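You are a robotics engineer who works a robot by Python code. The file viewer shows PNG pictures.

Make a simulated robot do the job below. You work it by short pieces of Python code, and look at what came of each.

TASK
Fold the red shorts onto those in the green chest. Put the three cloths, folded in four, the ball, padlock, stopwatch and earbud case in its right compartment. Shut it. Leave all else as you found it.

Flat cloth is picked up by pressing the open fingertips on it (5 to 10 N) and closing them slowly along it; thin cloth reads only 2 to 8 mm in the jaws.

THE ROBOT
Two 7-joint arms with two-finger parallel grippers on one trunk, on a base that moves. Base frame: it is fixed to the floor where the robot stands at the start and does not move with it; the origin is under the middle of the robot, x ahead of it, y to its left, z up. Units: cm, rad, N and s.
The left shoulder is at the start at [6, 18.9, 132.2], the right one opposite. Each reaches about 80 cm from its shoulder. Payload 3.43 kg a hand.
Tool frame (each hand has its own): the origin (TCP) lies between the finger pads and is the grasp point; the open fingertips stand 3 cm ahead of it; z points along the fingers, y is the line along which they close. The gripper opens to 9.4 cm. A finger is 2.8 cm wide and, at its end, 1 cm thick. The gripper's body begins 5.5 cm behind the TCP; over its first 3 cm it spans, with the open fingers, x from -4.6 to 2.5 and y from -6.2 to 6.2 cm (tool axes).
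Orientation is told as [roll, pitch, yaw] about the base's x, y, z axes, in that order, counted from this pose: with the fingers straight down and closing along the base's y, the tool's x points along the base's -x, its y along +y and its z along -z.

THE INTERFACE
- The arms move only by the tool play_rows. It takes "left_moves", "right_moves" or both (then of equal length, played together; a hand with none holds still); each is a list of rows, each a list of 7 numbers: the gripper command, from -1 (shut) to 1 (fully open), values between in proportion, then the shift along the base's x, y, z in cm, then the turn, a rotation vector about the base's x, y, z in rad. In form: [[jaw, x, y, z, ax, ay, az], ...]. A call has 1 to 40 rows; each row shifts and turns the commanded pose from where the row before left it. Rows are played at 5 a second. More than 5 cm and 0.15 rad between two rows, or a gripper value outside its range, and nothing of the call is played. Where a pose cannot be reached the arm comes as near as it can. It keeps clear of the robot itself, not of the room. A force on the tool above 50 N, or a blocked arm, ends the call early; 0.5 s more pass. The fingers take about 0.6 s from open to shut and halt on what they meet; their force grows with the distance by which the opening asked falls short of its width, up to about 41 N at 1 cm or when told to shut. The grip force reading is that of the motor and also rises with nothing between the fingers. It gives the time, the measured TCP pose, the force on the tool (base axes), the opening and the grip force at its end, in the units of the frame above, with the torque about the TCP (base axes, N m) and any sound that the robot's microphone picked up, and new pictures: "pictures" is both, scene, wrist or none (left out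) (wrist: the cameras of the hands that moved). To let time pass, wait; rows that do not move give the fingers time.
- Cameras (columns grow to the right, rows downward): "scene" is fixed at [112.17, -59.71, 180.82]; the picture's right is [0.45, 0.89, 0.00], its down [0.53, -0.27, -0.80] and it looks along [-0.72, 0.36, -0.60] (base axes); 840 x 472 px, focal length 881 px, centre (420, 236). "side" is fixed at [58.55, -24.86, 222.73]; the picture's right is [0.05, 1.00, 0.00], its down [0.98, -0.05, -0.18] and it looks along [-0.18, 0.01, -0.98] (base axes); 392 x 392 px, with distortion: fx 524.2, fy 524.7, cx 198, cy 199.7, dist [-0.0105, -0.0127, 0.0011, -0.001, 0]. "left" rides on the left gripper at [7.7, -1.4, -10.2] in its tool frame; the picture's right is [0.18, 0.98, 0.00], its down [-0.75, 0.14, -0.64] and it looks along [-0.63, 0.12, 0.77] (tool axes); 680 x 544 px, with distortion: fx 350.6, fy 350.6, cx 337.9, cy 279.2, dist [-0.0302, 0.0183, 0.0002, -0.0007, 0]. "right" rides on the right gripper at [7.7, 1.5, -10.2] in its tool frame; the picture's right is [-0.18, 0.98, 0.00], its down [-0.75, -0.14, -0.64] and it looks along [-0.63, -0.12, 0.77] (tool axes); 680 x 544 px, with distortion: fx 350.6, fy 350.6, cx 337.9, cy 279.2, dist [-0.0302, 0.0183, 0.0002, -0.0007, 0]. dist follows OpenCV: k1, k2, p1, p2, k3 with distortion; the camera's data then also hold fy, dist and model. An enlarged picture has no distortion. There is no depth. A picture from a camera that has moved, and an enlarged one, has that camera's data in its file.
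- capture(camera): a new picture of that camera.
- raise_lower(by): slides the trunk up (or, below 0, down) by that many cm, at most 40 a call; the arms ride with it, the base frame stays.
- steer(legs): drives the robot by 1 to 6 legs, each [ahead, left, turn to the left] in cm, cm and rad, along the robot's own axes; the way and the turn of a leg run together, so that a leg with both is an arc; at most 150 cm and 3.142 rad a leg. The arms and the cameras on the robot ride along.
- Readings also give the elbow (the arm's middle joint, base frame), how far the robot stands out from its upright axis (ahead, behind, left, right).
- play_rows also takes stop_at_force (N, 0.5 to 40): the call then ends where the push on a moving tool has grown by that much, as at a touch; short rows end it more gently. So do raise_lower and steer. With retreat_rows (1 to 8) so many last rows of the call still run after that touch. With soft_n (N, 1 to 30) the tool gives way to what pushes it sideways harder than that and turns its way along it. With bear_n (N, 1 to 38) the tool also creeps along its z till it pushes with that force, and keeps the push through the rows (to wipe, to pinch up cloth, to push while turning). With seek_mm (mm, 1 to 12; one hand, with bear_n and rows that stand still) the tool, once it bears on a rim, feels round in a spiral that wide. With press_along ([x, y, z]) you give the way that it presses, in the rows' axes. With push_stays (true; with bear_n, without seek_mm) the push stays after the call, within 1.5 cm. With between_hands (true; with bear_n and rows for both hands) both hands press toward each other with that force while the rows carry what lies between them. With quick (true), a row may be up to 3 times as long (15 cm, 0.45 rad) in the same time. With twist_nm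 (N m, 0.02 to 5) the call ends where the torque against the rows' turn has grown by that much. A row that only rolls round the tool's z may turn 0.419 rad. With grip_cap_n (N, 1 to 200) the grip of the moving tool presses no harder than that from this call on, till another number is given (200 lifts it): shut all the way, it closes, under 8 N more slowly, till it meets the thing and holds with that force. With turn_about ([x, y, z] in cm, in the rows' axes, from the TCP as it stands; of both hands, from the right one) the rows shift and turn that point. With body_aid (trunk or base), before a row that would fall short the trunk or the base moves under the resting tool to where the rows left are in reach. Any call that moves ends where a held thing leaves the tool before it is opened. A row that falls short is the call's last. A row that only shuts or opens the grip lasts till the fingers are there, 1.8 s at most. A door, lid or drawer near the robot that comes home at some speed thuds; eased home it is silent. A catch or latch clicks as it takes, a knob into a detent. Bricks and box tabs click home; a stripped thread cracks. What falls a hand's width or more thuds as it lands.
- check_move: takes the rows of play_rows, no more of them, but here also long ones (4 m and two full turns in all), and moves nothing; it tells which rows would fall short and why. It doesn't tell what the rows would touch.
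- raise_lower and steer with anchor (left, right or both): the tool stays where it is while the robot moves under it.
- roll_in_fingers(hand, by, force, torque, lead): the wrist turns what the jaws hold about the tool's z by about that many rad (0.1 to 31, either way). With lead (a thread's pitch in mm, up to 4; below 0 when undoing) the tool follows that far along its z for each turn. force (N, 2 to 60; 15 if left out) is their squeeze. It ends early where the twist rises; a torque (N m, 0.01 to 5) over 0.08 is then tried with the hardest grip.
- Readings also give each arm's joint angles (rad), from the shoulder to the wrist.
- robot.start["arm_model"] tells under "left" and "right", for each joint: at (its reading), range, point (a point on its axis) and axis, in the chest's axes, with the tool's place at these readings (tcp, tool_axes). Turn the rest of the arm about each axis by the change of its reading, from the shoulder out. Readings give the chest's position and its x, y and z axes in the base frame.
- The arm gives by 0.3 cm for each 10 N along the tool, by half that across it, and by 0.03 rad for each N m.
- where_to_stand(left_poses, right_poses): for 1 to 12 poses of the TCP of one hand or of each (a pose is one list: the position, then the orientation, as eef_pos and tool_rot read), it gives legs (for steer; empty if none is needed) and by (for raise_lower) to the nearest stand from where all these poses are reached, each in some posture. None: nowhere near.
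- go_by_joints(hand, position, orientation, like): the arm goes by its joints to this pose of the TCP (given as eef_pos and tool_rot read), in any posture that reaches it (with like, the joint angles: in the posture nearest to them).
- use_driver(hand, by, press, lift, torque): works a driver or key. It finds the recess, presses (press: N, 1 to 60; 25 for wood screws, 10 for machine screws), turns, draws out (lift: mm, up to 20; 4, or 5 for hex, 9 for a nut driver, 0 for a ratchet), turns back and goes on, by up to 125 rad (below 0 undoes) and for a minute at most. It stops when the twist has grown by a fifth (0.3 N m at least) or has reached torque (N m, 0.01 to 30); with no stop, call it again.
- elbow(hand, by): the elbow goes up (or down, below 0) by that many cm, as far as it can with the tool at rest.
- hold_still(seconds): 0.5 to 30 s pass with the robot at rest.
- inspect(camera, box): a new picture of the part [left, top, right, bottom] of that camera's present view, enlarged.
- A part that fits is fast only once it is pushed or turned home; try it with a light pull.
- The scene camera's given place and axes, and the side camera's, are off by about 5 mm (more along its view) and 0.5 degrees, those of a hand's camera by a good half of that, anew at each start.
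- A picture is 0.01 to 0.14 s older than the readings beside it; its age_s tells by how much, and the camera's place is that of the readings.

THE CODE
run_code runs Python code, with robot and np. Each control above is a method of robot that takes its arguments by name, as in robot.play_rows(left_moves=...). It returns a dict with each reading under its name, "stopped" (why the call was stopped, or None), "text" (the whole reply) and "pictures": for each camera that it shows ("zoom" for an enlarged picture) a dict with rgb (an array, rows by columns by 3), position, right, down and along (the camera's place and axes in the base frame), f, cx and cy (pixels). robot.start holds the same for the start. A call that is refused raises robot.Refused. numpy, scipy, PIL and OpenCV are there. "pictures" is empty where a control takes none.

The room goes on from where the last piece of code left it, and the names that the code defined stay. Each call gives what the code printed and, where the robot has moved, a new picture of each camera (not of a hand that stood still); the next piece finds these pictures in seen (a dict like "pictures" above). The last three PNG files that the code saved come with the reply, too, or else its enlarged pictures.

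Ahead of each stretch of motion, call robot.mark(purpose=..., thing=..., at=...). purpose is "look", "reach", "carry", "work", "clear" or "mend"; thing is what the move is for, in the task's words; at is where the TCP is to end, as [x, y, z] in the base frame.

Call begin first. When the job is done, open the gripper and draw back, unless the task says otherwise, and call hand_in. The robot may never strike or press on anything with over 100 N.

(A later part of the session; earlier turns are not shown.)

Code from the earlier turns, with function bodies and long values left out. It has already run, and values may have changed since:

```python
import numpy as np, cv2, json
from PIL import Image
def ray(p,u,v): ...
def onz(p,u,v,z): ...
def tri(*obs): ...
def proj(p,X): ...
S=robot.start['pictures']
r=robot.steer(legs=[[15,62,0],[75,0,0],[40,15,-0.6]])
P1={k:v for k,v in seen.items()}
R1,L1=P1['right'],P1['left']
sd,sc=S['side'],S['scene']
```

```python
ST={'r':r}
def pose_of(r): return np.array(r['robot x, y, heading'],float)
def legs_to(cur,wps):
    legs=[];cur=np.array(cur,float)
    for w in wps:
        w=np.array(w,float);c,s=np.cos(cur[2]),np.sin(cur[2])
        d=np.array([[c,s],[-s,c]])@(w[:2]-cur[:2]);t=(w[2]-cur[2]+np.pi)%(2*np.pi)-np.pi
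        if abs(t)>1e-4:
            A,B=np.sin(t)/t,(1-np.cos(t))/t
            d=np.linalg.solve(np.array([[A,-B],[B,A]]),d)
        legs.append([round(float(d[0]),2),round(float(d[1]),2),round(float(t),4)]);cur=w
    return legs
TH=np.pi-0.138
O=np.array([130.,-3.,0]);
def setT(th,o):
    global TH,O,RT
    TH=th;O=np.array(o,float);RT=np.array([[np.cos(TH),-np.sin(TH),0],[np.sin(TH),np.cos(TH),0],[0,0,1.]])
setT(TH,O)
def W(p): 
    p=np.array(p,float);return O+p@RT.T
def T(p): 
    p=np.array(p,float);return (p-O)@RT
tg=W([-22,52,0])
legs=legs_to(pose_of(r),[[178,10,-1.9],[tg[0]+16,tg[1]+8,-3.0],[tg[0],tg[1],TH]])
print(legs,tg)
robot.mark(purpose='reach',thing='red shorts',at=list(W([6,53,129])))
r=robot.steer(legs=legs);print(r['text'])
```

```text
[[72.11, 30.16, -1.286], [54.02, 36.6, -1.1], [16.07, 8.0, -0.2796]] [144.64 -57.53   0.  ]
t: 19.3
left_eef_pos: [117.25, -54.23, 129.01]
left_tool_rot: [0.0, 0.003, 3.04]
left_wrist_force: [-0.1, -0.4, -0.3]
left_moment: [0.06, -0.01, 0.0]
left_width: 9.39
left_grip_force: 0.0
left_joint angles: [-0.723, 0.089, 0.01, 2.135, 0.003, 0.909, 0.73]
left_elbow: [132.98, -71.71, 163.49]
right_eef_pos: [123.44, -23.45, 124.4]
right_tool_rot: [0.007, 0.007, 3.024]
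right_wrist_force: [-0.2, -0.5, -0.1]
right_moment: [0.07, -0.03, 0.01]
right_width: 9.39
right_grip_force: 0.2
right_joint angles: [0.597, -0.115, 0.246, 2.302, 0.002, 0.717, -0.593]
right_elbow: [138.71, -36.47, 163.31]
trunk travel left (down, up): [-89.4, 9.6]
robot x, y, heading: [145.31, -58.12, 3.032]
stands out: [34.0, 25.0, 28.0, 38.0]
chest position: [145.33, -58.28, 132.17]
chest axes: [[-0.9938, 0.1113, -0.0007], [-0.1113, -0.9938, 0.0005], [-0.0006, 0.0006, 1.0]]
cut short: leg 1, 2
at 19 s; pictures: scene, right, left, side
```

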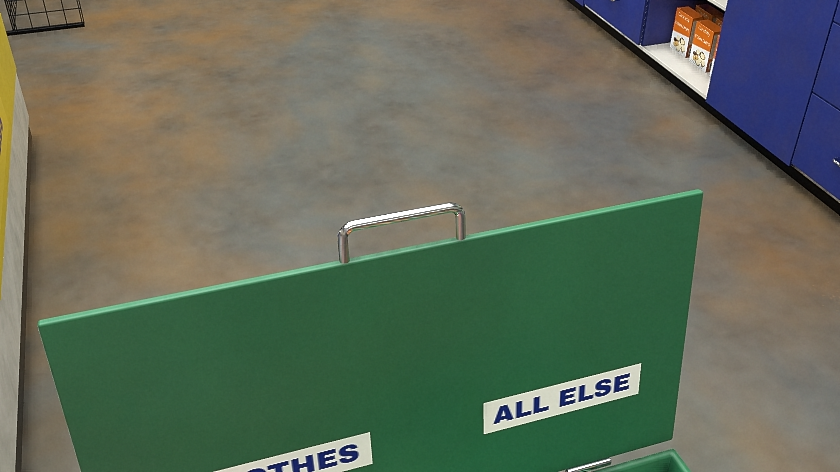

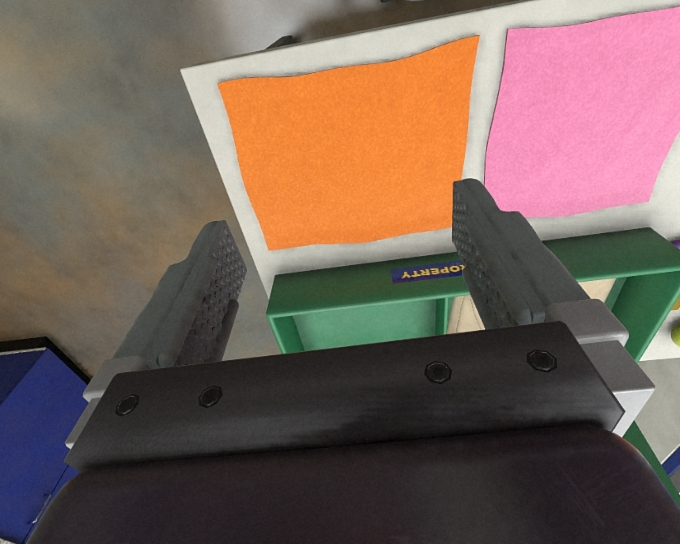

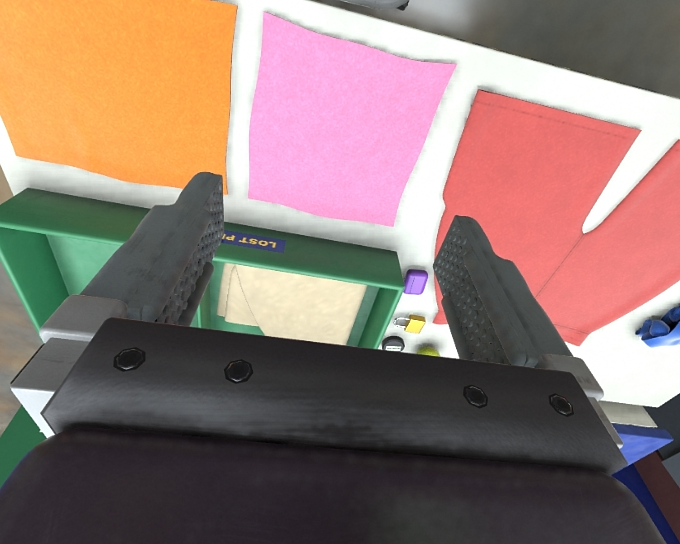

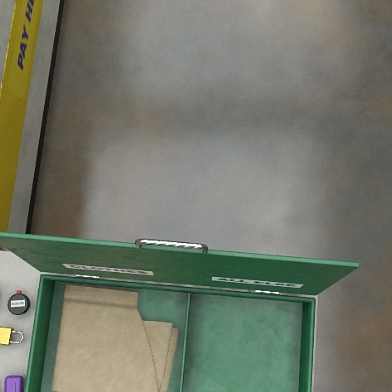

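```python
ST['r']=r
P2={k:v for k,v in seen.items()}
R2,L2=P2['right'],P2['left']
print('orange NL',tri((R2,479,35.5),(L2,237,4)))
print('pink NR',tri((R2,508,28.5),(L2,264,12)))
print('pink FL',tri((R2,648,202),(L2,397,226)))
print('orange FR',tri((R2,268,249),(L2,16,155)))
print('chest FR top',tri((R2,267,314),(L2,0,226)))
print('chest FR bot',tri((R2,275,275),(L2,28,188)))
print('chest FL bot',tri((R2,650,228),(L2,396,251)))
print('table corner',tri((R2,181,69),(R1,208,195)))
print('orange NR',tri((R2,218,83),(R1,179,201)))
print('earbud',tri((L2,416,281),(sd,14,388)))
print('padlock',tri((L2,415,323),(sd,3,336)))
print('watch',tri((L2,393,346),(sd,18,304)))
def ortho(p,z,a0,a1,l0,l1,s=8):
    # image: up = +a , left = +l
    H,Wd=int((a1-a0)*s),int((l1-l0)*s)
    aa,ll=np.meshgrid(a1-(np.arange(H)+.5)/s,l1-(np.arange(Wd)+.5)/s,indexing='ij')
    X=W(np.stack([aa,ll,np.full_like(aa,z)],-1).reshape(-1,3))-np.array(p['position'])
    x=X@np.array(p['right']);y=X@np.array(p['down']);w=X@np.array(p['along'])
    bad=w<1;w=np.where(bad,1,w);x=x/w;y=y/w
    r2=x*x+y*y;bad|=r2>3
    if 'dist' in p:
        k1,k2,p1,p2,k3=p['dist'];k=1+k1*r2+k2*r2*r2
        x,y=x*k+2*p1*x*y+p2*(r2+2*x*x),y*k+p1*(r2+2*y*y)+2*p2*x*y
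    u=np.where(bad,-9,x*p['f']+p['cx']);v=np.where(bad,-9,y*p.get('fy',p['f'])+p['cy'])
    return cv2.remap(p['rgb'],u.reshape(H,Wd).astype(np.float32),v.reshape(H,Wd).astype(np.float32),cv2.INTER_CUBIC)
def grid(im,a0,a1,l0,l1,s=8,step=10):
    im=im.copy();ov=im.copy()
    for a in range(int(np.ceil(a0/step))*step,int(a1)+1,step):
        y=int((a1-a)*s);cv2.line(ov,(0,y),(im.shape[1],y),(0,0,0),1)
    for l in range(int(np.ceil(l0/step))*step,int(l1)+1,step):
        x=int((l1-l)*s);cv2.line(ov,(x,0),(x,im.shape[0]),(0,0,0),1)
    im=cv2.addWeighted(im,.7,ov,.3,0)
    for a in range(int(np.ceil(a0/step))*step,int(a1)+1,step):
        cv2.putText(im,str(a),(2,int((a1-a)*s)-2),0,.45,(0,255,255),1)
    for l in range(int(np.ceil(l0/step))*step,int(l1)+1,step):
        cv2.putText(im,str(l),(int((l1-l)*s)+2,12),0,.45,(0,255,255),1)
    return im
def top(p,z,box,s=8,name='a.png',step=10):
    im=grid(ortho(p,z,*box,s=s),*box,s=s,step=step);Image.fromarray(im).save(name);return im
_=top(L2,81,(-10,85,-10,185),7,'a.png');_=top(R2,81,(-10,85,-10,100),7,'b.png')
```

```text
orange NL (array([122.59, -41.09,  84.23]), [0.38, 0.38])
pink NR (array([122.16, -44.41,  84.16]), [0.27, 0.27])
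pink FL (array([ 91.06, -67.34,  82.27]), [0.79, 0.79])
orange FR (array([100.8 ,  -3.76,  83.49]), [0.17, 0.17])
chest FR top (array([90.32,  0.41, 88.49]), [0.23, 0.23])
chest FR bot (array([94.65, -2.3 , 82.86]), [0.1, 0.1])
chest FL bot (array([ 86.22, -67.99,  83.34]), [0.68, 0.68])
table corner (array([129.89,  -3.76,  80.99]), [0.23, 0.23])
orange NR (array([126.95,  -7.78,  81.42]), [0.22, 0.22])
earbud (array([ 79.5 , -73.36,  82.77]), [0.52, 0.52])
padlock (array([ 66.47, -76.35,  82.41]), [0.35, 0.35])
watch (array([ 58.45, -72.46,  82.94]), [0.43, 0.43])
at 19 s; pictures: a.png, b.png
```

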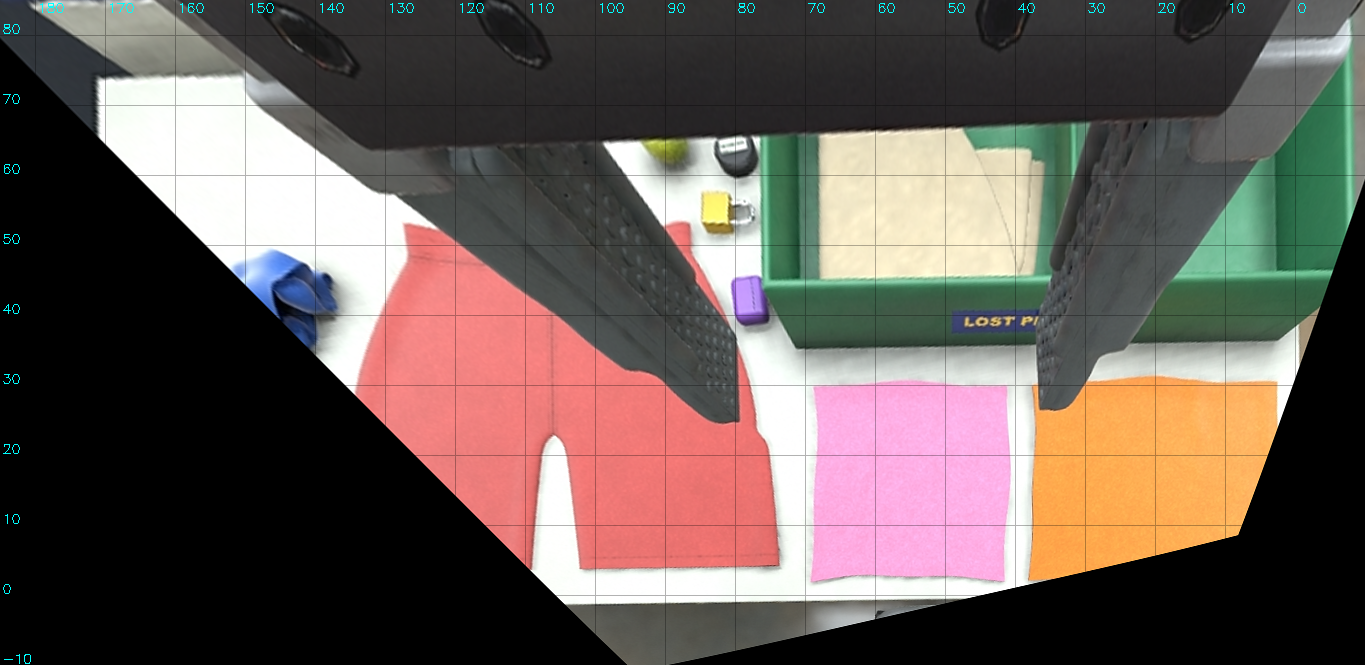

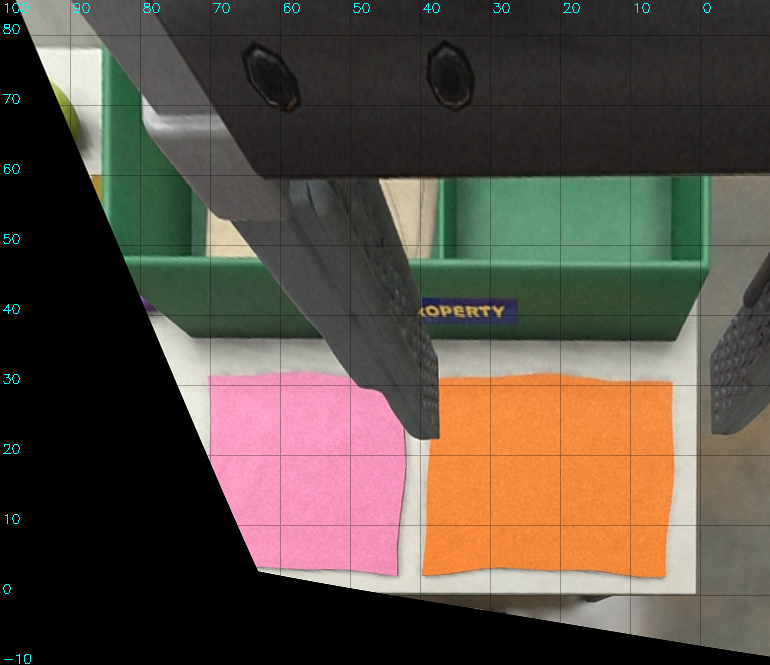

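```python
Image.fromarray(R1['rgb'][0:272,0:340]).resize((1020,816),Image.LANCZOS).save('a.png')
z1=robot.inspect(camera='left',box=[400,60,680,380])['pictures']['zoom']
z2=robot.inspect(camera='left',box=[190,220,460,380])['pictures']['zoom']
Image.fromarray(z1['rgb']).save('b.png');Image.fromarray(z2['rgb']).save('c.png')
```

```text
at 19 s; pictures: a.png, b.png, c.png
```

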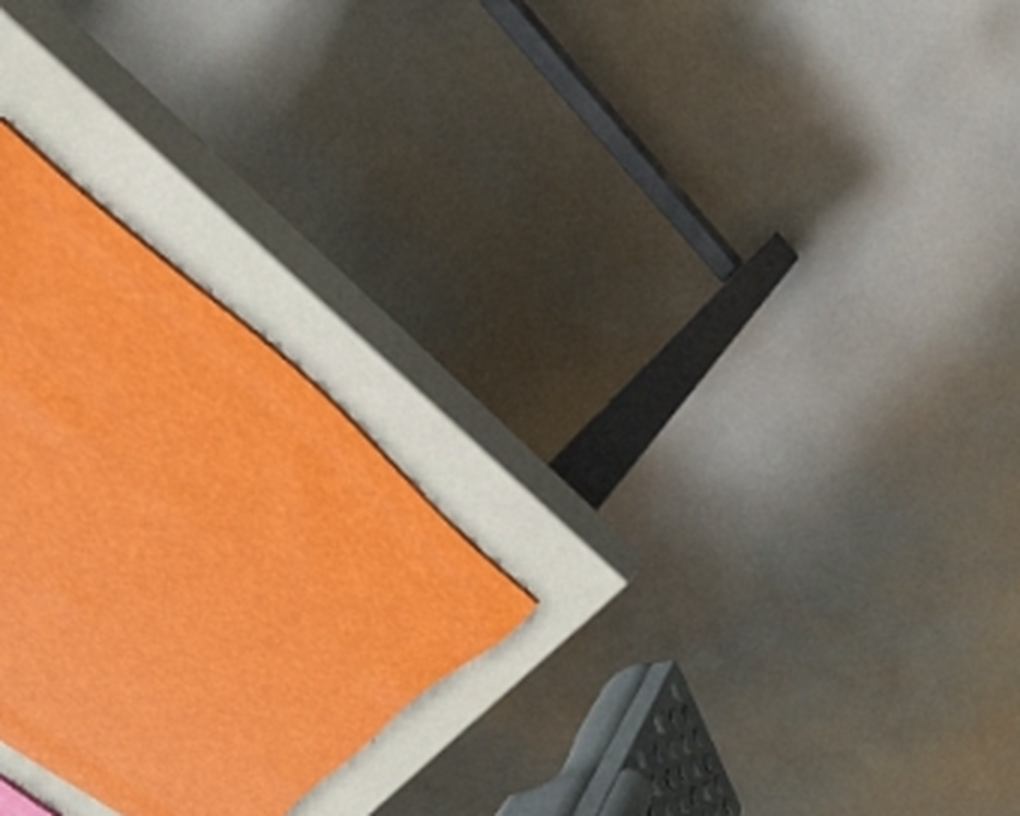

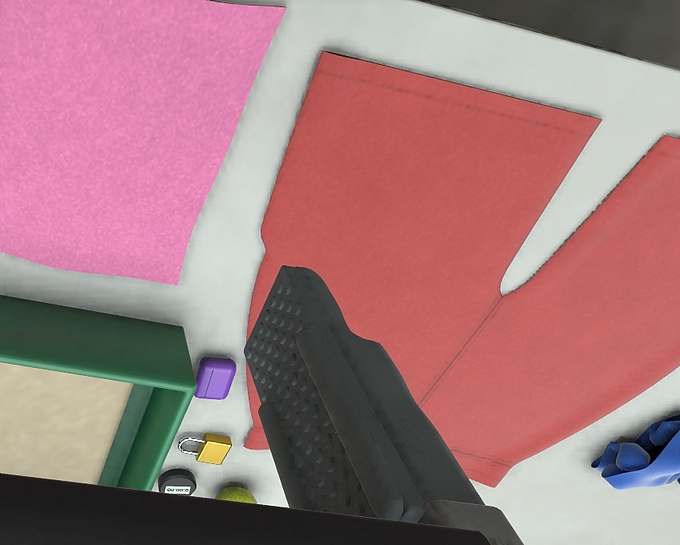

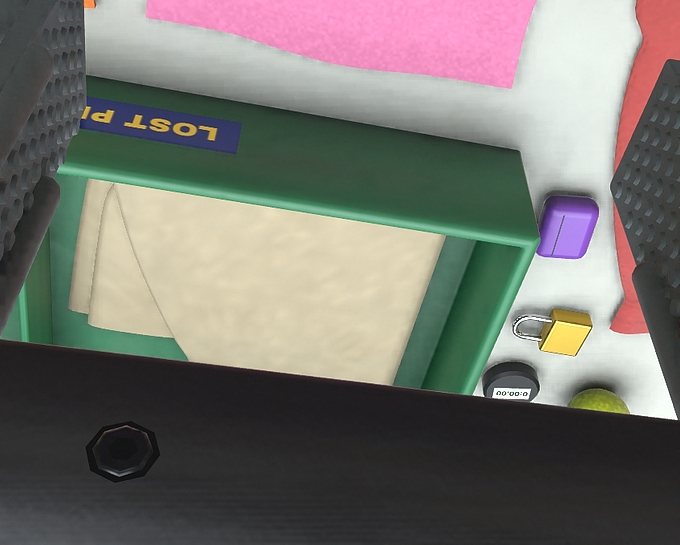

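```python
from scipy.spatial.transform import Rotation as Rot, Slerp
from scipy.optimize import least_squares
AM=robot.start['arm_model']
R0=np.diag([-1.,1,-1])
def rod(ax,t):
    K=np.array([[0,-ax[2],ax[1]],[ax[2],0,-ax[0]],[-ax[1],ax[0],0]]);return np.eye(3)+np.sin(t)*K+(1-np.cos(t))*K@K
AMn={h:dict(at=np.array(m['at']),pt=np.array(m['point']),ax=np.array(m['axis'])/np.linalg.norm(m['axis'],axis=1)[:,None],tcp=np.array(m['tcp']),Rt=Rot.from_matrix(np.array(m['tool_axes']).T).as_matrix(),lo=np.array(m['range'])[:,0],hi=np.array(m['range'])[:,1]) for h,m in AM.items()}
def fk(h,q):
    m=AMn[h];R=np.eye(3);t=np.zeros(3);pts=[];axs=[]
    for i in range(7):
        pts.append(R@m['pt'][i]+t);axs.append(R@m['ax'][i])
        Ri=rod(m['ax'][i],q[i]-m['at'][i]);t=t+R@(m['pt'][i]-Ri@m['pt'][i]);R=R@Ri
    return R@m['tcp']+t,R@m['Rt'],np.array(pts),np.array(axs)
def ik(h,p,R,q0=None,mar=0.03,it=60):
    m=AMn[h];q=np.array(m['at'] if q0 is None else q0,float);lo,hi=m['lo']+mar,m['hi']-mar
    q=np.clip(q,lo,hi)
    for k in range(it):
        x,Rx,pts,axs=fk(h,q)
        e=np.r_[p-x,20*Rot.from_matrix(R@Rx.T).as_rotvec()]
        if np.linalg.norm(e)<0.03:break
        J=np.vstack([np.cross(axs,x-pts).T,20*axs.T]);w=np.ones(7)
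        for _ in range(3):
            Jw=J*w;dq=w*(Jw.T@np.linalg.solve(Jw@Jw.T+1.0*np.eye(6),e))
            b=((q<=lo+1e-6)&(dq<0))|((q>=hi-1e-6)&(dq>0))
            if not b.any():break
            w[b]=0
        q=np.clip(q+dq*min(1,0.3/max(abs(dq).max(),1e-9)),lo,hi)
    return q,np.linalg.norm(e),pts
def Rz(t):return rod(np.array([0,0,1.]),t)
def Ry(t):return rod(np.array([0,1.,0]),t)
def Rx(t):return rod(np.array([1.,0,0]),t)
D=np.pi/180
def ori(yaw=0,out=0,side=0):
    # table frame; yaw about z first; out>0: fingertips point away (+a); side>0: fingertips point to the left (+l); degrees
    return Rx(side*D)@Ry(-out*D)@Rz(yaw*D)@R0
def plate_clear(p):
    # chest frame distance to plate (rough)
    xf=16.5-5*(min(abs(p[1]),27)/24)**2
    d=np.array([max(p[0]-xf,-22-p[0],0),max(abs(p[1])-26,0),max(p[2]+9,-19.5-p[2],0)])
    return np.linalg.norm(d)
def reach(h,poses,stand,verbose=False):
    ac,lc,phi,zc=stand;Rr=Rz(phi*D);q=None;worst=0;cl=99
    for p,R in poses:
        pc=Rr.T@(np.array(p,float)-[ac,lc,zc]);Rc=Rr.T@R
        q,e,pts=ik(h,pc,Rc,q)
        c=min([plate_clear(pts[5])-5,plate_clear(pts[4])-5,plate_clear((pts[4]+pts[5])/2)-5,plate_clear(pc+Rc@[9,0,-11])-2]+[plate_clear(pc+Rc@[0,y,-10])-3.5 for y in(-4,4)])
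        worst=max(worst,e);cl=min(cl,c)
        if verbose:print(h,np.array(p),'err %.2f clear %.1f'%(e,c),q)
    return worst,cl
ZT=82.
def arc(l0,l1,a,hgt,oris,n=7):
    out=[]
    for s in np.linspace(0,1,n):
        out.append(([a,l0+(l1-l0)*(1-np.cos(np.pi*s))/2,ZT+3+hgt*np.sin(np.pi*s)],oris(s)))
    return out
import time,itertools
t0=time.time();res=[]
for tilt in (15,25):
  far=arc(126,87.5,51,14,lambda s:ori(0,tilt,0),5);near=arc(137,76,6,22,lambda s:ori(0,0,0),5)
  for ac,lc,phi,zc in itertools.product((-16,-19,-22),(95,102,109,116),(0,-15,-30),(120,130)):
    st=(ac,lc,phi,zc);e1,c1=reach('left',far,st)
    if e1>4: continue
    e2,c2=reach('right',near,st);res.append((round(max(e1,e2),2),round(min(c1,c2),1),tilt,st))
res.sort(key=lambda x:(max(x[0],.1),-x[1]))
print(time.time()-t0);[print(x) for x in res[:25]];
```

```text
6.453892230987549
(np.float64(0.03), np.float64(-3.5), 25, (-16, 109, -30, 120))
(np.float64(2.17), np.float64(-1.3), 15, (-16, 102, -15, 120))
(np.float64(2.5), np.float64(-0.6), 25, (-19, 102, -15, 120))
(np.float64(2.54), np.float64(-1.0), 15, (-16, 102, -30, 120))
(np.float64(2.54), np.float64(-1.0), 25, (-16, 102, -30, 120))
(np.float64(2.58), np.float64(-5.0), 25, (-16, 109, -30, 130))
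(np.float64(3.04), np.float64(-1.7), 15, (-19, 109, -30, 120))
(np.float64(3.34), np.float64(-3.5), 25, (-16, 116, -30, 120))
(np.float64(3.41), np.float64(-0.9), 15, (-19, 102, -30, 120))
(np.float64(3.5), np.float64(-3.5), 15, (-16, 109, -30, 120))
(np.float64(3.64), np.float64(-1.4), 25, (-22, 109, -30, 120))
(np.float64(3.85), np.float64(-5.0), 25, (-16, 102, -15, 130))
(np.float64(3.9), np.float64(-1.8), 25, (-16, 109, -15, 120))
(np.float64(4.0), np.float64(-0.6), 15, (-19, 102, -15, 120))
(np.float64(4.22), np.float64(-1.4), 15, (-16, 95, 0, 120))
(np.float64(4.22), np.float64(-1.4), 25, (-16, 95, 0, 120))
(np.float64(4.36), np.float64(-1.1), 15, (-22, 102, -30, 120))
(np.float64(4.74), np.float64(-1.3), 25, (-19, 95, 0, 120))
(np.float64(4.76), np.float64(-5.0), 25, (-16, 102, -30, 130))
(np.float64(5.76), np.float64(-1.5), 15, (-16, 95, -15, 120))
(np.float64(5.97), np.float64(-5.0), 15, (-19, 102, -30, 130))
(np.float64(5.97), np.float64(-5.0), 25, (-19, 102, -30, 130))
(np.float64(6.4), np.float64(-2.0), 15, (-19, 95, -15, 120))
(np.float64(6.4), np.float64(-2.0), 25, (-19, 95, -15, 120))
(np.float64(6.62), np.float64(-1.8), 15, (-16, 95, -30, 120))
at 19 s; pictures: none, as the robot has not moved
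```

```python
def col_ok(ac,phi):
    # front-most a of the column
    cs=np.array([[-4,14],[-4,-14],[-23,14],[-23,-14]]);c,s=np.cos(phi*D),np.sin(phi*D)
    return -(ac+(cs[:,0]*c-cs[:,1]*s).max())
t0=time.time()
farA=[([51,126,ZT+3],ori()),([51,120,ZT+14],ori())];nearA=[([6,137,ZT+3],ori()),([6,124,ZT+22],ori())]
farB=[([51,95,ZT+14],ori(0,0,15)),([51,87,ZT+4],ori(0,0,25))];nearB=[([6,92,ZT+22],ori(0,0,15)),([6,76,ZT+4],ori(0,0,25))]
for nm,far,near,lcs in (('A',farA,nearA,range(130,166,5)),('B',farB,nearB,range(85,126,5))):
  res=[]
  for ac,lc,phi,zc in itertools.product((-10,-14,-18),lcs,(-30,-45,-60),(122,)):
    st=(ac,lc,phi,zc)
    if col_ok(ac,phi)<2: continue
    e1,c1=reach('left',far,st)
    if e1>.1: continue
    e2,c2=reach('right',near,st);res.append((round(max(e1,e2),2),round(min(c1,c2),1),st,round(col_ok(ac,phi),1)))
  res.sort(key=lambda x:(max(x[0],.1),-x[1]))
  print(nm,time.time()-t0);[print(x) for x in res[:12]];
```

```text
A 1.359088659286499
(np.float64(0.02), np.float64(-3.0), (-14, 145, -60, 122), np.float64(3.9))
(np.float64(0.02), np.float64(-5.0), (-10, 130, -30, 122), np.float64(6.5))
(np.float64(0.03), np.float64(-5.0), (-10, 130, -45, 122), np.float64(2.9))
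(np.float64(0.02), np.float64(-5.0), (-10, 135, -30, 122), np.float64(6.5))
(np.float64(0.02), np.float64(-5.0), (-10, 135, -45, 122), np.float64(2.9))
(np.float64(0.02), np.float64(-5.0), (-10, 140, -45, 122), np.float64(2.9))
(np.float64(0.0), np.float64(-5.0), (-14, 130, -45, 122), np.float64(6.9))
(np.float64(0.0), np.float64(-5.0), (-14, 130, -60, 122), np.float64(3.9))
(np.float64(0.02), np.float64(-5.0), (-14, 135, -45, 122), np.float64(6.9))
(np.float64(0.01), np.float64(-5.0), (-14, 135, -60, 122), np.float64(3.9))
(np.float64(0.02), np.float64(-5.0), (-14, 140, -60, 122), np.float64(3.9))
(np.float64(0.02), np.float64(-5.0), (-18, 130, -45, 122), np.float64(10.9))
B 2.943646192550659
(np.float64(0.01), np.float64(-1.8), (-10, 95, -45, 122), np.float64(2.9))
(np.float64(0.03), np.float64(-1.8), (-14, 90, -45, 122), np.float64(6.9))
(np.float64(0.01), np.float64(-1.8), (-14, 95, -60, 122), np.float64(3.9))
(np.float64(0.02), np.float64(-1.8), (-18, 90, -60, 122), np.float64(7.9))
(np.float64(0.02), np.float64(-3.5), (-10, 85, -30, 122), np.float64(6.5))
(np.float64(0.02), np.float64(-3.5), (-10, 85, -45, 122), np.float64(2.9))
(np.float64(0.01), np.float64(-3.5), (-10, 90, -45, 122), np.float64(2.9))
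(np.float64(0.02), np.float64(-3.5), (-14, 85, -45, 122), np.float64(6.9))
(np.float64(0.01), np.float64(-3.5), (-14, 85, -60, 122), np.float64(3.9))
(np.float64(0.02), np.float64(-3.5), (-14, 90, -60, 122), np.float64(3.9))
(np.float64(0.02), np.float64(-3.5), (-18, 85, -60, 122), np.float64(7.9))
at 19 s; pictures: none, as the robot has not moved
```

```python
t0=time.time()
for tf,tn in ((15,0),(25,0),(15,-10),(20,-15)):
  farA=[([51,126,ZT+3],ori(0,tf)),([51,120,ZT+14],ori(0,tf))];nearA=[([6,137,ZT+3],ori(0,tn)),([6,124,ZT+22],ori(0,tn))]
  res=[]
  for ac,lc,phi,zc in itertools.product((-14,-17,-20,-23),range(125,166,6),(-15,-30,-45,-60),(116,122)):
    st=(ac,lc,phi,zc)
    if col_ok(ac,phi)<2: continue
    e1,c1=reach('left',farA,st)
    if e1>.1: continue
    e2,c2=reach('right',nearA,st);res.append((round(float(max(e1,e2)),2),round(float(min(c1,c2)),1),st,round(float(col_ok(ac,phi)),1)))
  res.sort(key=lambda x:(max(x[0],.1),-x[1]))
  print(tf,tn,time.time()-t0);[print(x) for x in res[:6]];
```

```text
15 0 3.7294185161590576
(0.02, 4.3, (-14, 155, -60, 122), 3.9)
(0.01, 2.8, (-20, 149, -60, 122), 9.9)
(0.01, 2.6, (-14, 155, -60, 116), 3.9)
(0.02, 2.0, (-20, 143, -45, 122), 12.9)
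(0.03, 1.4, (-14, 149, -45, 122), 6.9)
(0.02, 1.3, (-17, 149, -60, 122), 6.9)
25 0 6.880863904953003
(0.05, 8.9, (-14, 161, -60, 122), 3.9)
(0.02, 7.0, (-20, 155, -60, 122), 9.9)
(0.02, 5.9, (-20, 155, -60, 116), 9.9)
(0.01, 5.7, (-17, 155, -60, 122), 6.9)
(0.03, 5.6, (-20, 149, -45, 122), 12.9)
(0.01, 4.4, (-23, 149, -60, 122), 12.9)
15 -10 10.72198748588562
(0.01, 5.6, (-14, 155, -60, 122), 3.9)
(0.01, 4.5, (-20, 149, -60, 122), 9.9)
(0.01, 3.7, (-14, 155, -60, 116), 3.9)
(0.02, 3.5, (-20, 143, -45, 122), 12.9)
(0.03, 3.2, (-14, 149, -45, 122), 6.9)
(0.01, 3.2, (-23, 137, -45, 122), 15.9)
20 -15 14.774394512176514
(0.01, 5.7, (-14, 155, -60, 122), 3.9)
(0.02, 4.2, (-17, 149, -45, 122), 9.9)
(0.01, 3.5, (-17, 149, -60, 122), 6.9)
(0.01, 3.4, (-20, 143, -45, 122), 12.9)
(0.02, 3.4, (-23, 131, -30, 122), 19.5)
(0.02, 3.1, (-20, 125, -15, 122), 20.2)
at 19 s; pictures: none, as the robot has not moved
```

```python
t0=time.time()
tf,tn=18,-8
farA=[([50,126,ZT+3],ori(0,tf)),([50,117,ZT+15],ori(0,tf))];nearA=[([6.5,137,ZT+3],ori(0,tn)),([6.5,122,ZT+22],ori(0,tn))]
farB=[([50,97,ZT+15],ori(0,tf,10)),([50,87,ZT+4],ori(0,tf,25))];nearB=[([6.5,102,ZT+22],ori(0,tn,10)),([6.5,76,ZT+4],ori(0,tn,25))]
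for phi in (-20,-30,-40):
  for ac in (-19,-21,-23):
    row=[]
    for far,near,lcs in ((farA,nearA,range(120,146,4)),(farB,nearB,range(90,126,4))):
      o=[]
      for lc in lcs:
        st=(ac,lc,phi,122);e1,c1=reach('left',far,st)
        if e1>.1: continue
        e2,c2=reach('right',near,st)
        if e2<.1:o.append((lc,round(float(min(c1,c2)),1)))
      row.append(o)
    print(phi,ac,row)
```

```text
-20 -19 [[(120, 1.2), (124, 1.4), (128, 2.1)], []]
-20 -21 [[(120, 1.9), (124, 2.6)], []]
-20 -23 [[(120, 3.4)], []]
-30 -19 [[(120, -1.6), (124, -0.7), (128, 0.4), (132, 1.6), (136, 3.1)], [(90, 1.0)]]
-30 -21 [[(120, 0.2), (124, 1.1), (128, 2.1), (132, 3.3)], []]
-30 -23 [[(120, 1.9), (124, 2.8), (128, 3.5)], []]
-40 -19 [[(120, -5.0), (124, -4.1), (128, -2.6), (132, -1.0), (136, 0.8), (140, 2.8)], [(90, -0.6), (94, -0.2)]]
-40 -21 [[(120, -3.7), (124, -2.5), (128, -1.0), (132, 0.6), (136, 2.4)], [(90, 1.0), (94, 1.0)]]
-40 -23 [[(120, -2.0), (124, -0.8), (128, 0.6), (132, 2.2), (136, 3.6)], [(90, 1.0)]]
at 19 s; pictures: none, as the robot has not moved
```

```python
from scipy.interpolate import PchipInterpolator
def upd(r):
    ST['r']=r;return r
def cur(h):
    r=ST['r'];return T(r[h+'_eef_pos']),RT.T@Rot.from_euler('xyz',r[h+'_tool_rot']).as_matrix()@R0
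def stand():
    p=pose_of(ST['r']);t=T([p[0],p[1],0]);return np.array([t[0],t[1],((p[2]-TH+np.pi)%(2*np.pi)-np.pi)/D,ST['r']['chest position'][2]])
def show(r=None):
    r=r or ST['r']
    print('t',r['t'],'stopped',r['stopped'],'stand',stand())
    for h in('left','right'):
        p,R=cur(h);print(' ',h,p,'dir',R[:,2],'y',R[:,1],'w',r[h+'_width'],'grip',r[h+'_grip_force'],'F',np.array(r[h+'_wrist_force'])@RT,'q',np.array(r[h+'_joint angles']))
    known=('t:','left_','right_','trunk','robot x','stands','chest')
    for ln in r['text'].split('\n'):
        if not ln.startswith(known):print('  >',ln)
def drive(wps,**kw):
    ws=[list(W([a,l,0])[:2])+[TH+ph*D] for a,l,ph in wps]
    r=upd(robot.steer(legs=legs_to(pose_of(ST['r']),ws),**kw));show();return r
def mark(purpose,thing,at): robot.mark(purpose=purpose,thing=thing,at=[round(float(x),1) for x in W(at)])
JAW={'left':1.,'right':1.}
def jw(w): return float(np.clip(w/9.4*2-1,-1,1))
def path(h,wps,n,ts=None,ease=True):
    # wps: list of (pos or None, R or None, jaw or None)
    p,R=cur(h);Ps=[p];Rs=[R];Js=[JAW[h]]
    for w in wps:
        Ps.append(Ps[-1] if w[0] is None else np.array(w[0],float));Rs.append(Rs[-1] if w[1] is None else w[1]);Js.append(Js[-1] if len(w)<3 or w[2] is None else w[2])
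    Ps=np.array(Ps);rots=Rot.from_matrix(np.array(Rs))
    seg=np.array([max(np.linalg.norm(Ps[i+1]-Ps[i])/4.,(rots[i+1]*rots[i].inv()).magnitude()/.12,.3) for i in range(len(wps))])
    if n is None: return seg.sum()
    tt=np.r_[0,np.cumsum(seg)]/seg.sum() if ts is None else np.r_[0,ts]
    s=np.linspace(0,1,n+1)
    if ease and n>3:
        k=min(2.5,n/3);i=np.arange(n)+.5;v=np.minimum(1,np.minimum(i+.3,n-i+.3)/k);s=np.r_[0,np.cumsum(v)]/v.sum()
    s=np.clip(s,0,1);tt[-1]=1
    PP=PchipInterpolator(tt,Ps)(s) if len(Ps)>2 else Ps[0]+s[:,None]*(Ps[1]-Ps[0])
    RR=Slerp(tt,rots)(s);JJ=np.interp(s,tt,Js)
    rows=[[float(JJ[i+1])]+[float(x) for x in RT@(PP[i+1]-PP[i])]+[float(x) for x in RT@(RR[i+1]*RR[i].inv()).as_rotvec()] for i in range(n)]
    return rows
def plan(left=None,right=None,speed=1.,ts=None,n=None,ease=True):
    hs={h:w for h,w in(('left',left),('right',right)) if w}
    if n is None:n=max(2,int(np.ceil(max(path(h,w,None) for h,w in hs.items())/speed))+1)
    while True:
        rows={h:path(h,w,n,ts,ease) for h,w in hs.items()}
        if all(np.linalg.norm(r[1:4])<4.9 and np.linalg.norm(r[4:])<.148 for v in rows.values() for r in v):break
        n+=1
    return {h+'_moves':v for h,v in rows.items()}
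def check(**kw):
    rows=plan(**kw);n=len(list(rows.values())[0]);print('rows',n)
    if n>40:
        rows={k:[[v[i][0]]+list(np.sum([x[1:] for x in v[i:i+2]],0)) for i in range(0,n,2)] for k,v in rows.items()}
    print(robot.check_move(**rows)['text'])
def play(rows,**kw):
    n=len(list(rows.values())[0])
    for i in range(0,n,40):
        part={k:v[i:i+40] for k,v in rows.items()}
        r=upd(robot.play_rows(**part,**kw))
        for k,v in part.items():JAW[k[:-6]]=v[-1][0]
        if r['stopped']:break
    return r
def go(left=None,right=None,speed=1.,ts=None,n=None,ease=True,quiet=False,**kw):
    r=play(plan(left,right,speed,ts,n,ease),**kw)
    if not quiet or r['stopped']:show()
    return r
def cap(c): return robot.capture(camera=c)['pictures'][c]
mark('reach','red shorts',[50,126,95])
r=drive([(-21,134,-36)])
```

```text
t 24.1 stopped None stand [-20.76 133.36 -37.22 132.16]
  left [  1.19 115.55 129.01] dir [-0.  0. -1.] y [ 0.59  0.8  -0.  ] w 9.39 grip 0.1 F [-0.09 -0.11 -0.2 ] q [-0.72  0.09  0.01  2.13  0.    0.91  0.73]
  right [-19.86  92.25 124.41] dir [-0.    0.01 -1.  ] y [0.61 0.8  0.01] w 9.39 grip 0.1 F [-0.54  0.23  0.2 ] q [ 0.6  -0.12  0.25  2.3   0.    0.72 -0.59]
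at 24 s; pictures: scene, right, left, side
```

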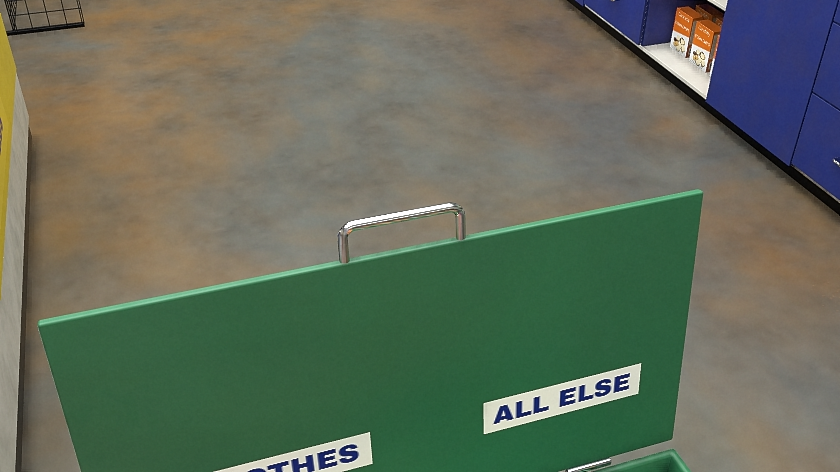

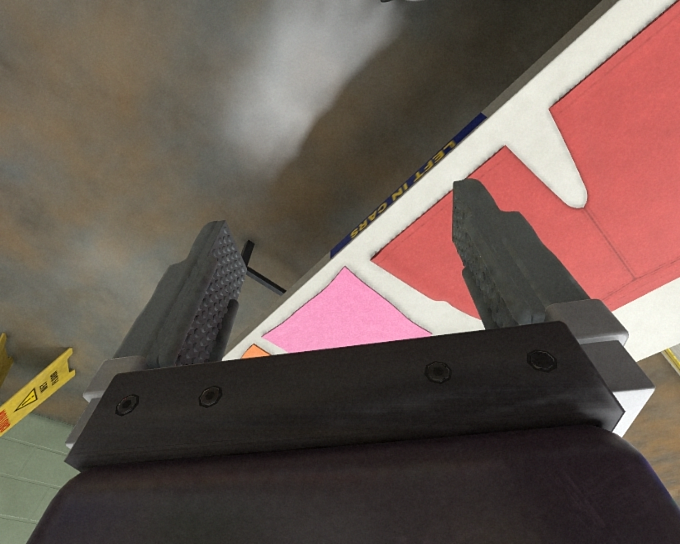

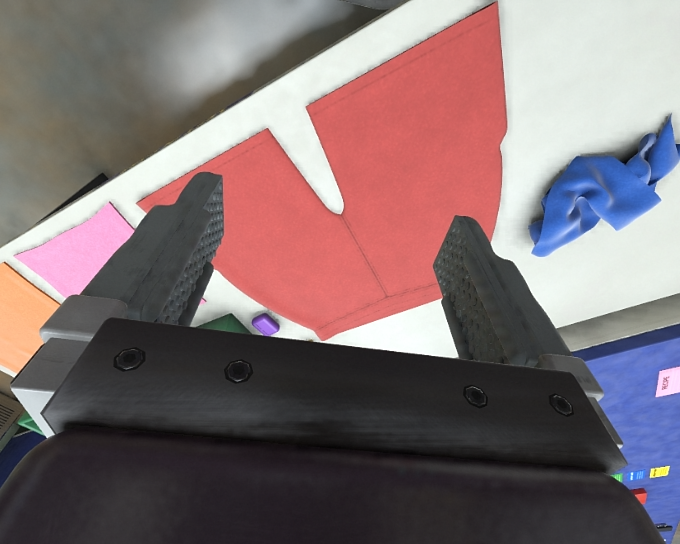

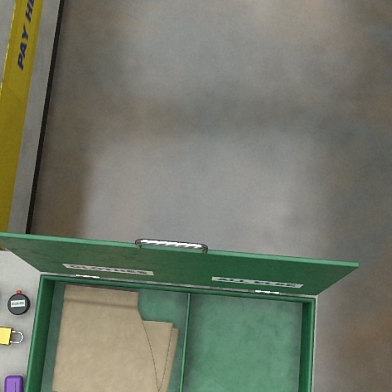

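```python
P3=dict(seen);R3,L3=P3['right'],P3['left']
def triT(*o):
    X,e=tri(*o);return T(X),e
print('crotch',triT((L3,342,214),(L2,583,233)),triT((L3,342,214),(R3,583,208)))
print('R leg inner',triT((L3,268,128),(L2,641,129)),triT((L3,268,128),(R3,505,145)))
print('R leg outer',triT((L3,136,203),(L2,478,90)),triT((L3,136,203),(R3,370,260)))
print('L leg inner',triT((L3,307,106),(R3,549,109)))
print('pink NL',triT((L3,110,202),(L2,456,64)),triT((R3,346,266),(L2,456,64)))
_=top(L3,81.5,(-10,85,40,185),9,'a.png');_=top(R3,81.5,(-10,85,40,185),9,'b.png')
```

```text
crotch (array([ 23.  , 105.52,  81.45]), [0.33, 0.33]) (array([ 23.04, 105.44,  82.95]), [0.54, 0.54])
R leg inner (array([  3.94, 101.6 ,  81.57]), [0.38, 0.38]) (array([  4.16, 102.  ,  83.56]), [0.26, 0.26])
R leg outer (array([ 4.42, 73.31, 82.31]), [0.24, 0.24]) (array([ 4.46, 74.27, 83.6 ]), [0.06, 0.06])
L leg inner (array([  4.14, 108.78,  83.63]), [0.43, 0.43])
pink NL (array([ 2.18, 68.87, 81.92]), [0.32, 0.32]) (array([ 2.45, 69.19, 81.94]), [0.67, 0.67])
at 24 s; pictures: a.png, b.png
```

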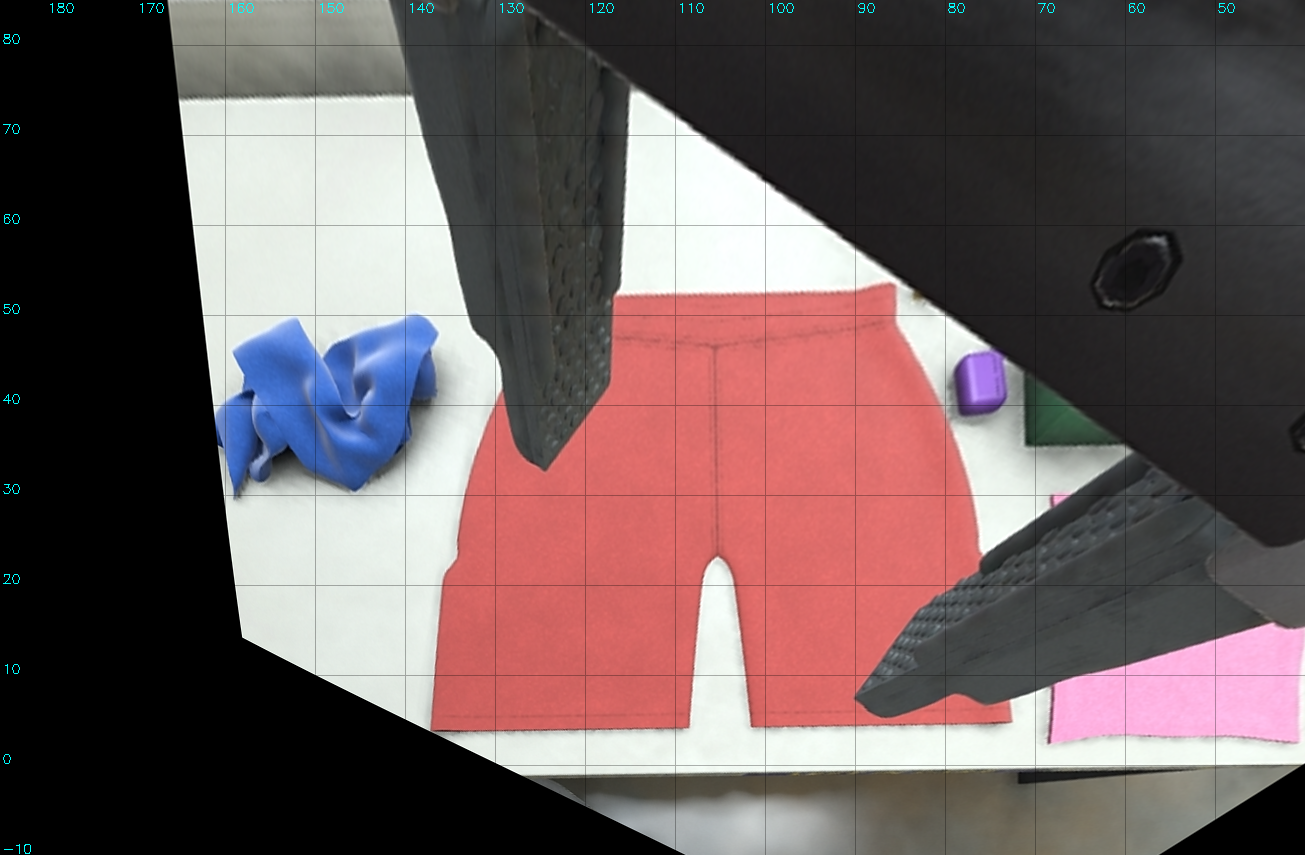

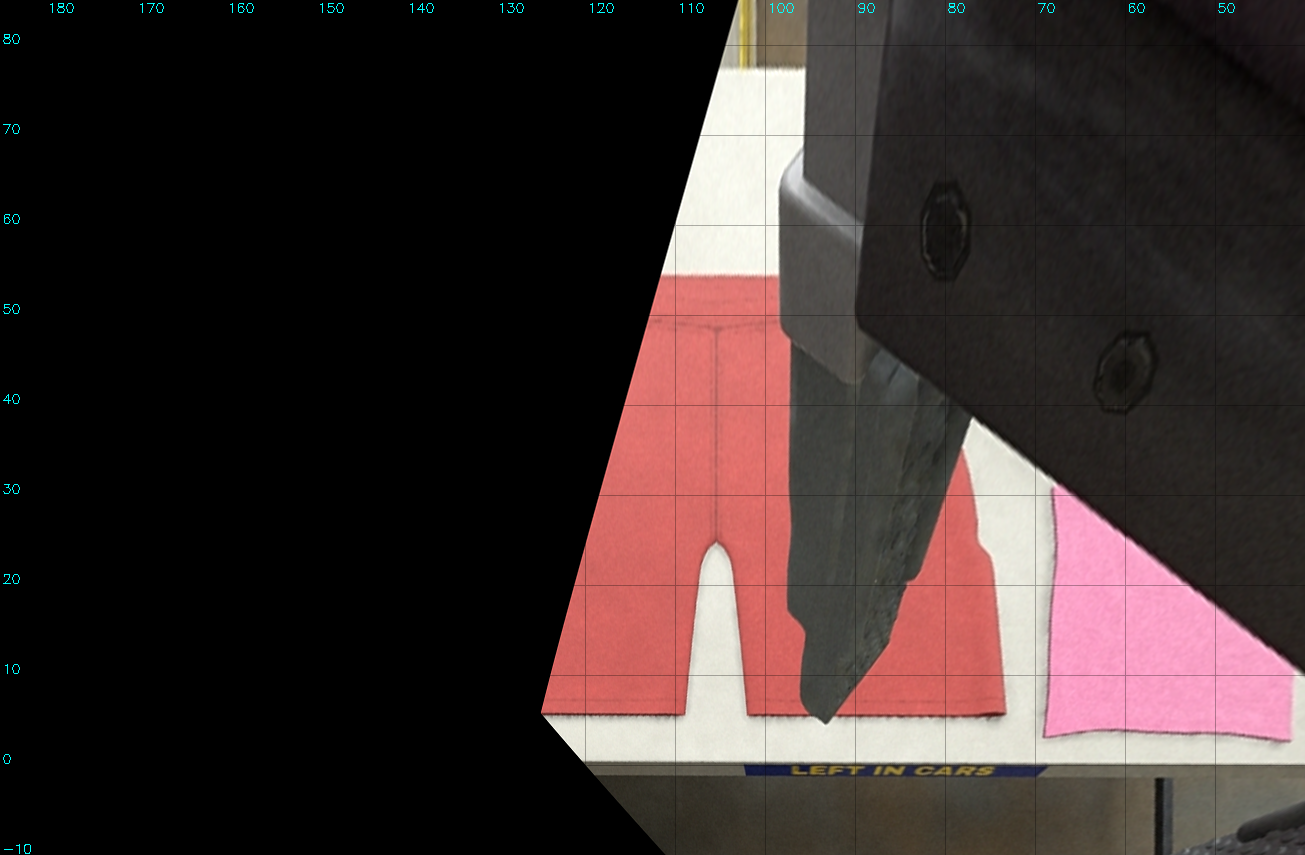

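```python
def caps(h,q):
    x,R,pts,_=fk(h,q)
    return [(pts[0],pts[1],6.5),(pts[1],pts[2],5.5),(pts[2],pts[3],5.5),(pts[3],pts[5],4.5),(pts[5],x+R@[0,0,-11],4.5),(x+R@[-1,-3,-8],x+R@[-1,3,-8],3.6),(x+R@[0,0,-6],x+R@[0,0,2],1.8),(x+R@[7.7,0,-11],x+R@[7.7,0,-10],2.5)]
def segd(a,b,c,d):
    s=np.linspace(0,1,9)[:,None];return np.linalg.norm((a+s*(b-a))[:,None]-(c+s*(d-c))[None],axis=2).min()
def both(Lp,Rp,st,verbose=True):
    ac,lc,phi,zc=st;Rr=Rz(phi*D);q={'left':np.array(ST['r']['left_joint angles']),'right':np.array(ST['r']['right_joint angles'])};out=[]
    for pl,pr in zip(Lp,Rp):
        e={};cl={}
        for h,(p,R) in(('left',pl),('right',pr)):
            pc=Rr.T@(np.array(p,float)-[ac,lc,zc]);Rc=Rr.T@R
            q[h],e[h],pts=ik(h,pc,Rc,q[h])
            cl[h]=min([plate_clear(pts[5])-4.5,plate_clear(pts[4])-4.5,plate_clear((pts[4]+pts[5])/2)-4.5,plate_clear(pc+Rc@[9,0,-11])-2]+[plate_clear(pc+Rc@[0,y,-10])-3.5 for y in(-4,4)])
        cL,cR=caps('left',q['left']),caps('right',q['right'])
        dd=min(segd(a,b,c,d)-r1-r2 for a,b,r1 in cL for c,d,r2 in cR)
        out.append([e['left'],e['right'],cl['left'],cl['right'],dd])
        if verbose:print(np.array(pl[0]),np.array(pr[0]),'err %.2f %.2f plate %.1f %.1f arms %.1f'%tuple(out[-1]),q['left'],q['right'])
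    return np.array(out)
st=stand()
for zc in (132,126,120):
  for tf in (15,22):
    print(zc,tf)
    both([([49.5,124.5,92],ori(0,tf)),([49.5,124.5,85],ori(0,tf)),([49.5,118,97],ori(0,tf))],[([6,135.5,92],ori(0,-8)),([6,135.5,85],ori(0,-8)),([6,120,103],ori(0,-8))],(st[0],st[1],st[2],zc))
```

```text
132 15
[ 49.5 124.5  92. ] [  6.  135.5  92. ] err 0.01 0.00 plate 30.5 2.5 arms 0.8 [ 0.25  1.55 -0.01  0.84 -0.2   0.52  0.56] [-1.17  1.01  0.59  1.19  0.15  0.48  0.38]
[ 49.5 124.5  85. ] [  6.  135.5  85. ] err 0.03 0.01 plate 27.8 0.7 arms 0.7 [ 0.25  2.05 -0.21  0.34 -0.15  0.73  0.5 ] [-1.17  1.26  0.55  1.    0.16  0.46  0.37]
[ 49.5 118.   97. ] [  6 120 103] err 0.00 0.01 plate 31.1 5.0 arms 6.6 [ 0.15  1.73 -0.42  0.9  -0.19  0.71  0.64] [-0.79  0.54  0.7   1.56  0.04  0.48  0.1 ]
132 22
[ 49.5 124.5  92. ] [  6.  135.5  92. ] err 0.02 0.00 plate 29.8 2.5 arms 1.2 [ 0.24  1.42  0.19  0.88 -0.48  0.33  0.84] [-1.17  1.01  0.59  1.19  0.15  0.48  0.38]
[ 49.5 124.5  85. ] [  6.  135.5  85. ] err 0.01 0.01 plate 28.8 0.7 arms 1.9 [ 0.24  1.75  0.06  0.62 -0.41  0.39  0.77] [-1.17  1.26  0.55  1.    0.16  0.46  0.37]
[ 49.5 118.   97. ] [  6 120 103] err 0.01 0.01 plate 30.4 5.0 arms 7.3 [ 0.12  1.4   0.11  0.83 -0.4   0.5   0.85] [-0.79  0.54  0.7   1.56  0.04  0.48  0.1 ]
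126 15
[ 49.5 124.5  92. ] [  6.  135.5  92. ] err 0.03 0.00 plate 31.3 0.4 arms -0.2 [ 0.25  1.35  0.02  1.01 -0.2   0.52  0.56] [-1.17  0.88  0.47  1.41  0.14  0.5   0.39]
[ 49.5 124.5  85. ] [  6.  135.5  85. ] err 0.00 0.01 plate 30.3 2.7 arms 0.6 [ 0.25  1.59 -0.01  0.8  -0.2   0.52  0.56] [-1.17  1.09  0.47  1.26  0.16  0.44  0.37]
[ 49.5 118.   97. ] [  6 120 103] err 0.01 0.00 plate 32.3 5.0 arms 6.6 [ 0.15  1.37 -0.06  0.89 -0.19  0.72  0.63] [-0.79  0.46  0.51  1.74  0.04  0.57  0.11]
126 22
[ 49.5 124.5  92. ] [  6.  135.5  92. ] err 0.02 0.00 plate 30.7 0.4 arms 0.1 [ 0.24  1.26  0.14  1.09 -0.47  0.34  0.84] [-1.17  0.88  0.47  1.41  0.14  0.5   0.39]
[ 49.5 124.5  85. ] [  6.  135.5  85. ] err 0.00 0.01 plate 29.9 2.7 arms 0.8 [ 0.24  1.49  0.11  0.9  -0.49  0.33  0.85] [-1.17  1.09  0.47  1.26  0.16  0.44  0.37]
[ 49.5 118.   97. ] [  6 120 103] err 0.00 0.00 plate 31.5 5.0 arms 6.8 [ 0.12  1.25  0.06  1.   -0.39  0.53  0.83] [-0.79  0.46  0.51  1.74  0.04  0.57  0.11]
120 15
[ 49.5 124.5  92. ] [  6.  135.5  92. ] err 0.01 0.00 plate 32.3 -2.0 arms -1.2 [ 0.25  1.2   0.01  1.12 -0.19  0.57  0.54] [-1.17  0.74  0.42  1.53  0.13  0.58  0.41]
[ 49.5 124.5  85. ] [  6.  135.5  85. ] err 0.02 0.01 plate 31.1 1.4 arms -0.1 [ 0.25  1.38  0.02  0.99 -0.2   0.52  0.56] [-1.17  0.92  0.45  1.41  0.15  0.49  0.38]
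[ 49.5 118.   97. ] [  6 120 103] err 0.00 0.00 plate 33.4 6.2 arms 5.7 [ 0.15  1.24 -0.07  0.97 -0.18  0.78  0.62] [-0.79  0.36  0.4   1.81  0.03  0.72  0.12]
120 22
[ 49.5 124.5  92. ] [  6.  135.5  92. ] err 0.00 0.00 plate 31.7 -2.0 arms -0.9 [ 0.24  1.12  0.1   1.22 -0.41  0.39  0.77] [-1.17  0.74  0.42  1.53  0.13  0.58  0.41]
[ 49.5 124.5  85. ] [  6.  135.5  85. ] err 0.02 0.01 plate 30.6 1.4 arms 0.1 [ 0.24  1.3   0.11  1.08 -0.48  0.33  0.85] [-1.17  0.92  0.45  1.41  0.15  0.49  0.38]
[ 49.5 118.   97. ] [  6 120 103] err 0.00 0.00 plate 32.6 6.2 arms 5.8 [ 0.12  1.14  0.    1.1  -0.35  0.59  0.78] [-0.79  0.36  0.4   1.81  0.03  0.72  0.12]
at 24 s; pictures: none, as the robot has not moved
```

```python
OL,OR=ori(0,20),ori(0,-10)
Lw=[([28,124,116],ori(-15,12),jw(7)),([47,124.5,94],OL,jw(4.5))]
Rw=[([0,108,112],ori(-15,-5),jw(7)),([7,135.5,93],OR,jw(4.5))]
check(left=Lw,right=Rw)
check(left=Lw+[([50,124.5,84.5],OL)],right=Rw+[([6.5,135.5,84.5],OR)],ts=[.4,.8,1])
```

```text
rows 17
every row is in reach
rows 24
right hand would fall short: row 16 (row 16: the arm would meet the robot's body; short by 4.0 cm and 0.035 rad; another posture of the arm reaches the last pose; with body_aid the robot looks for a place from which the rows are in reach)
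at 24 s; pictures: scene, side
```

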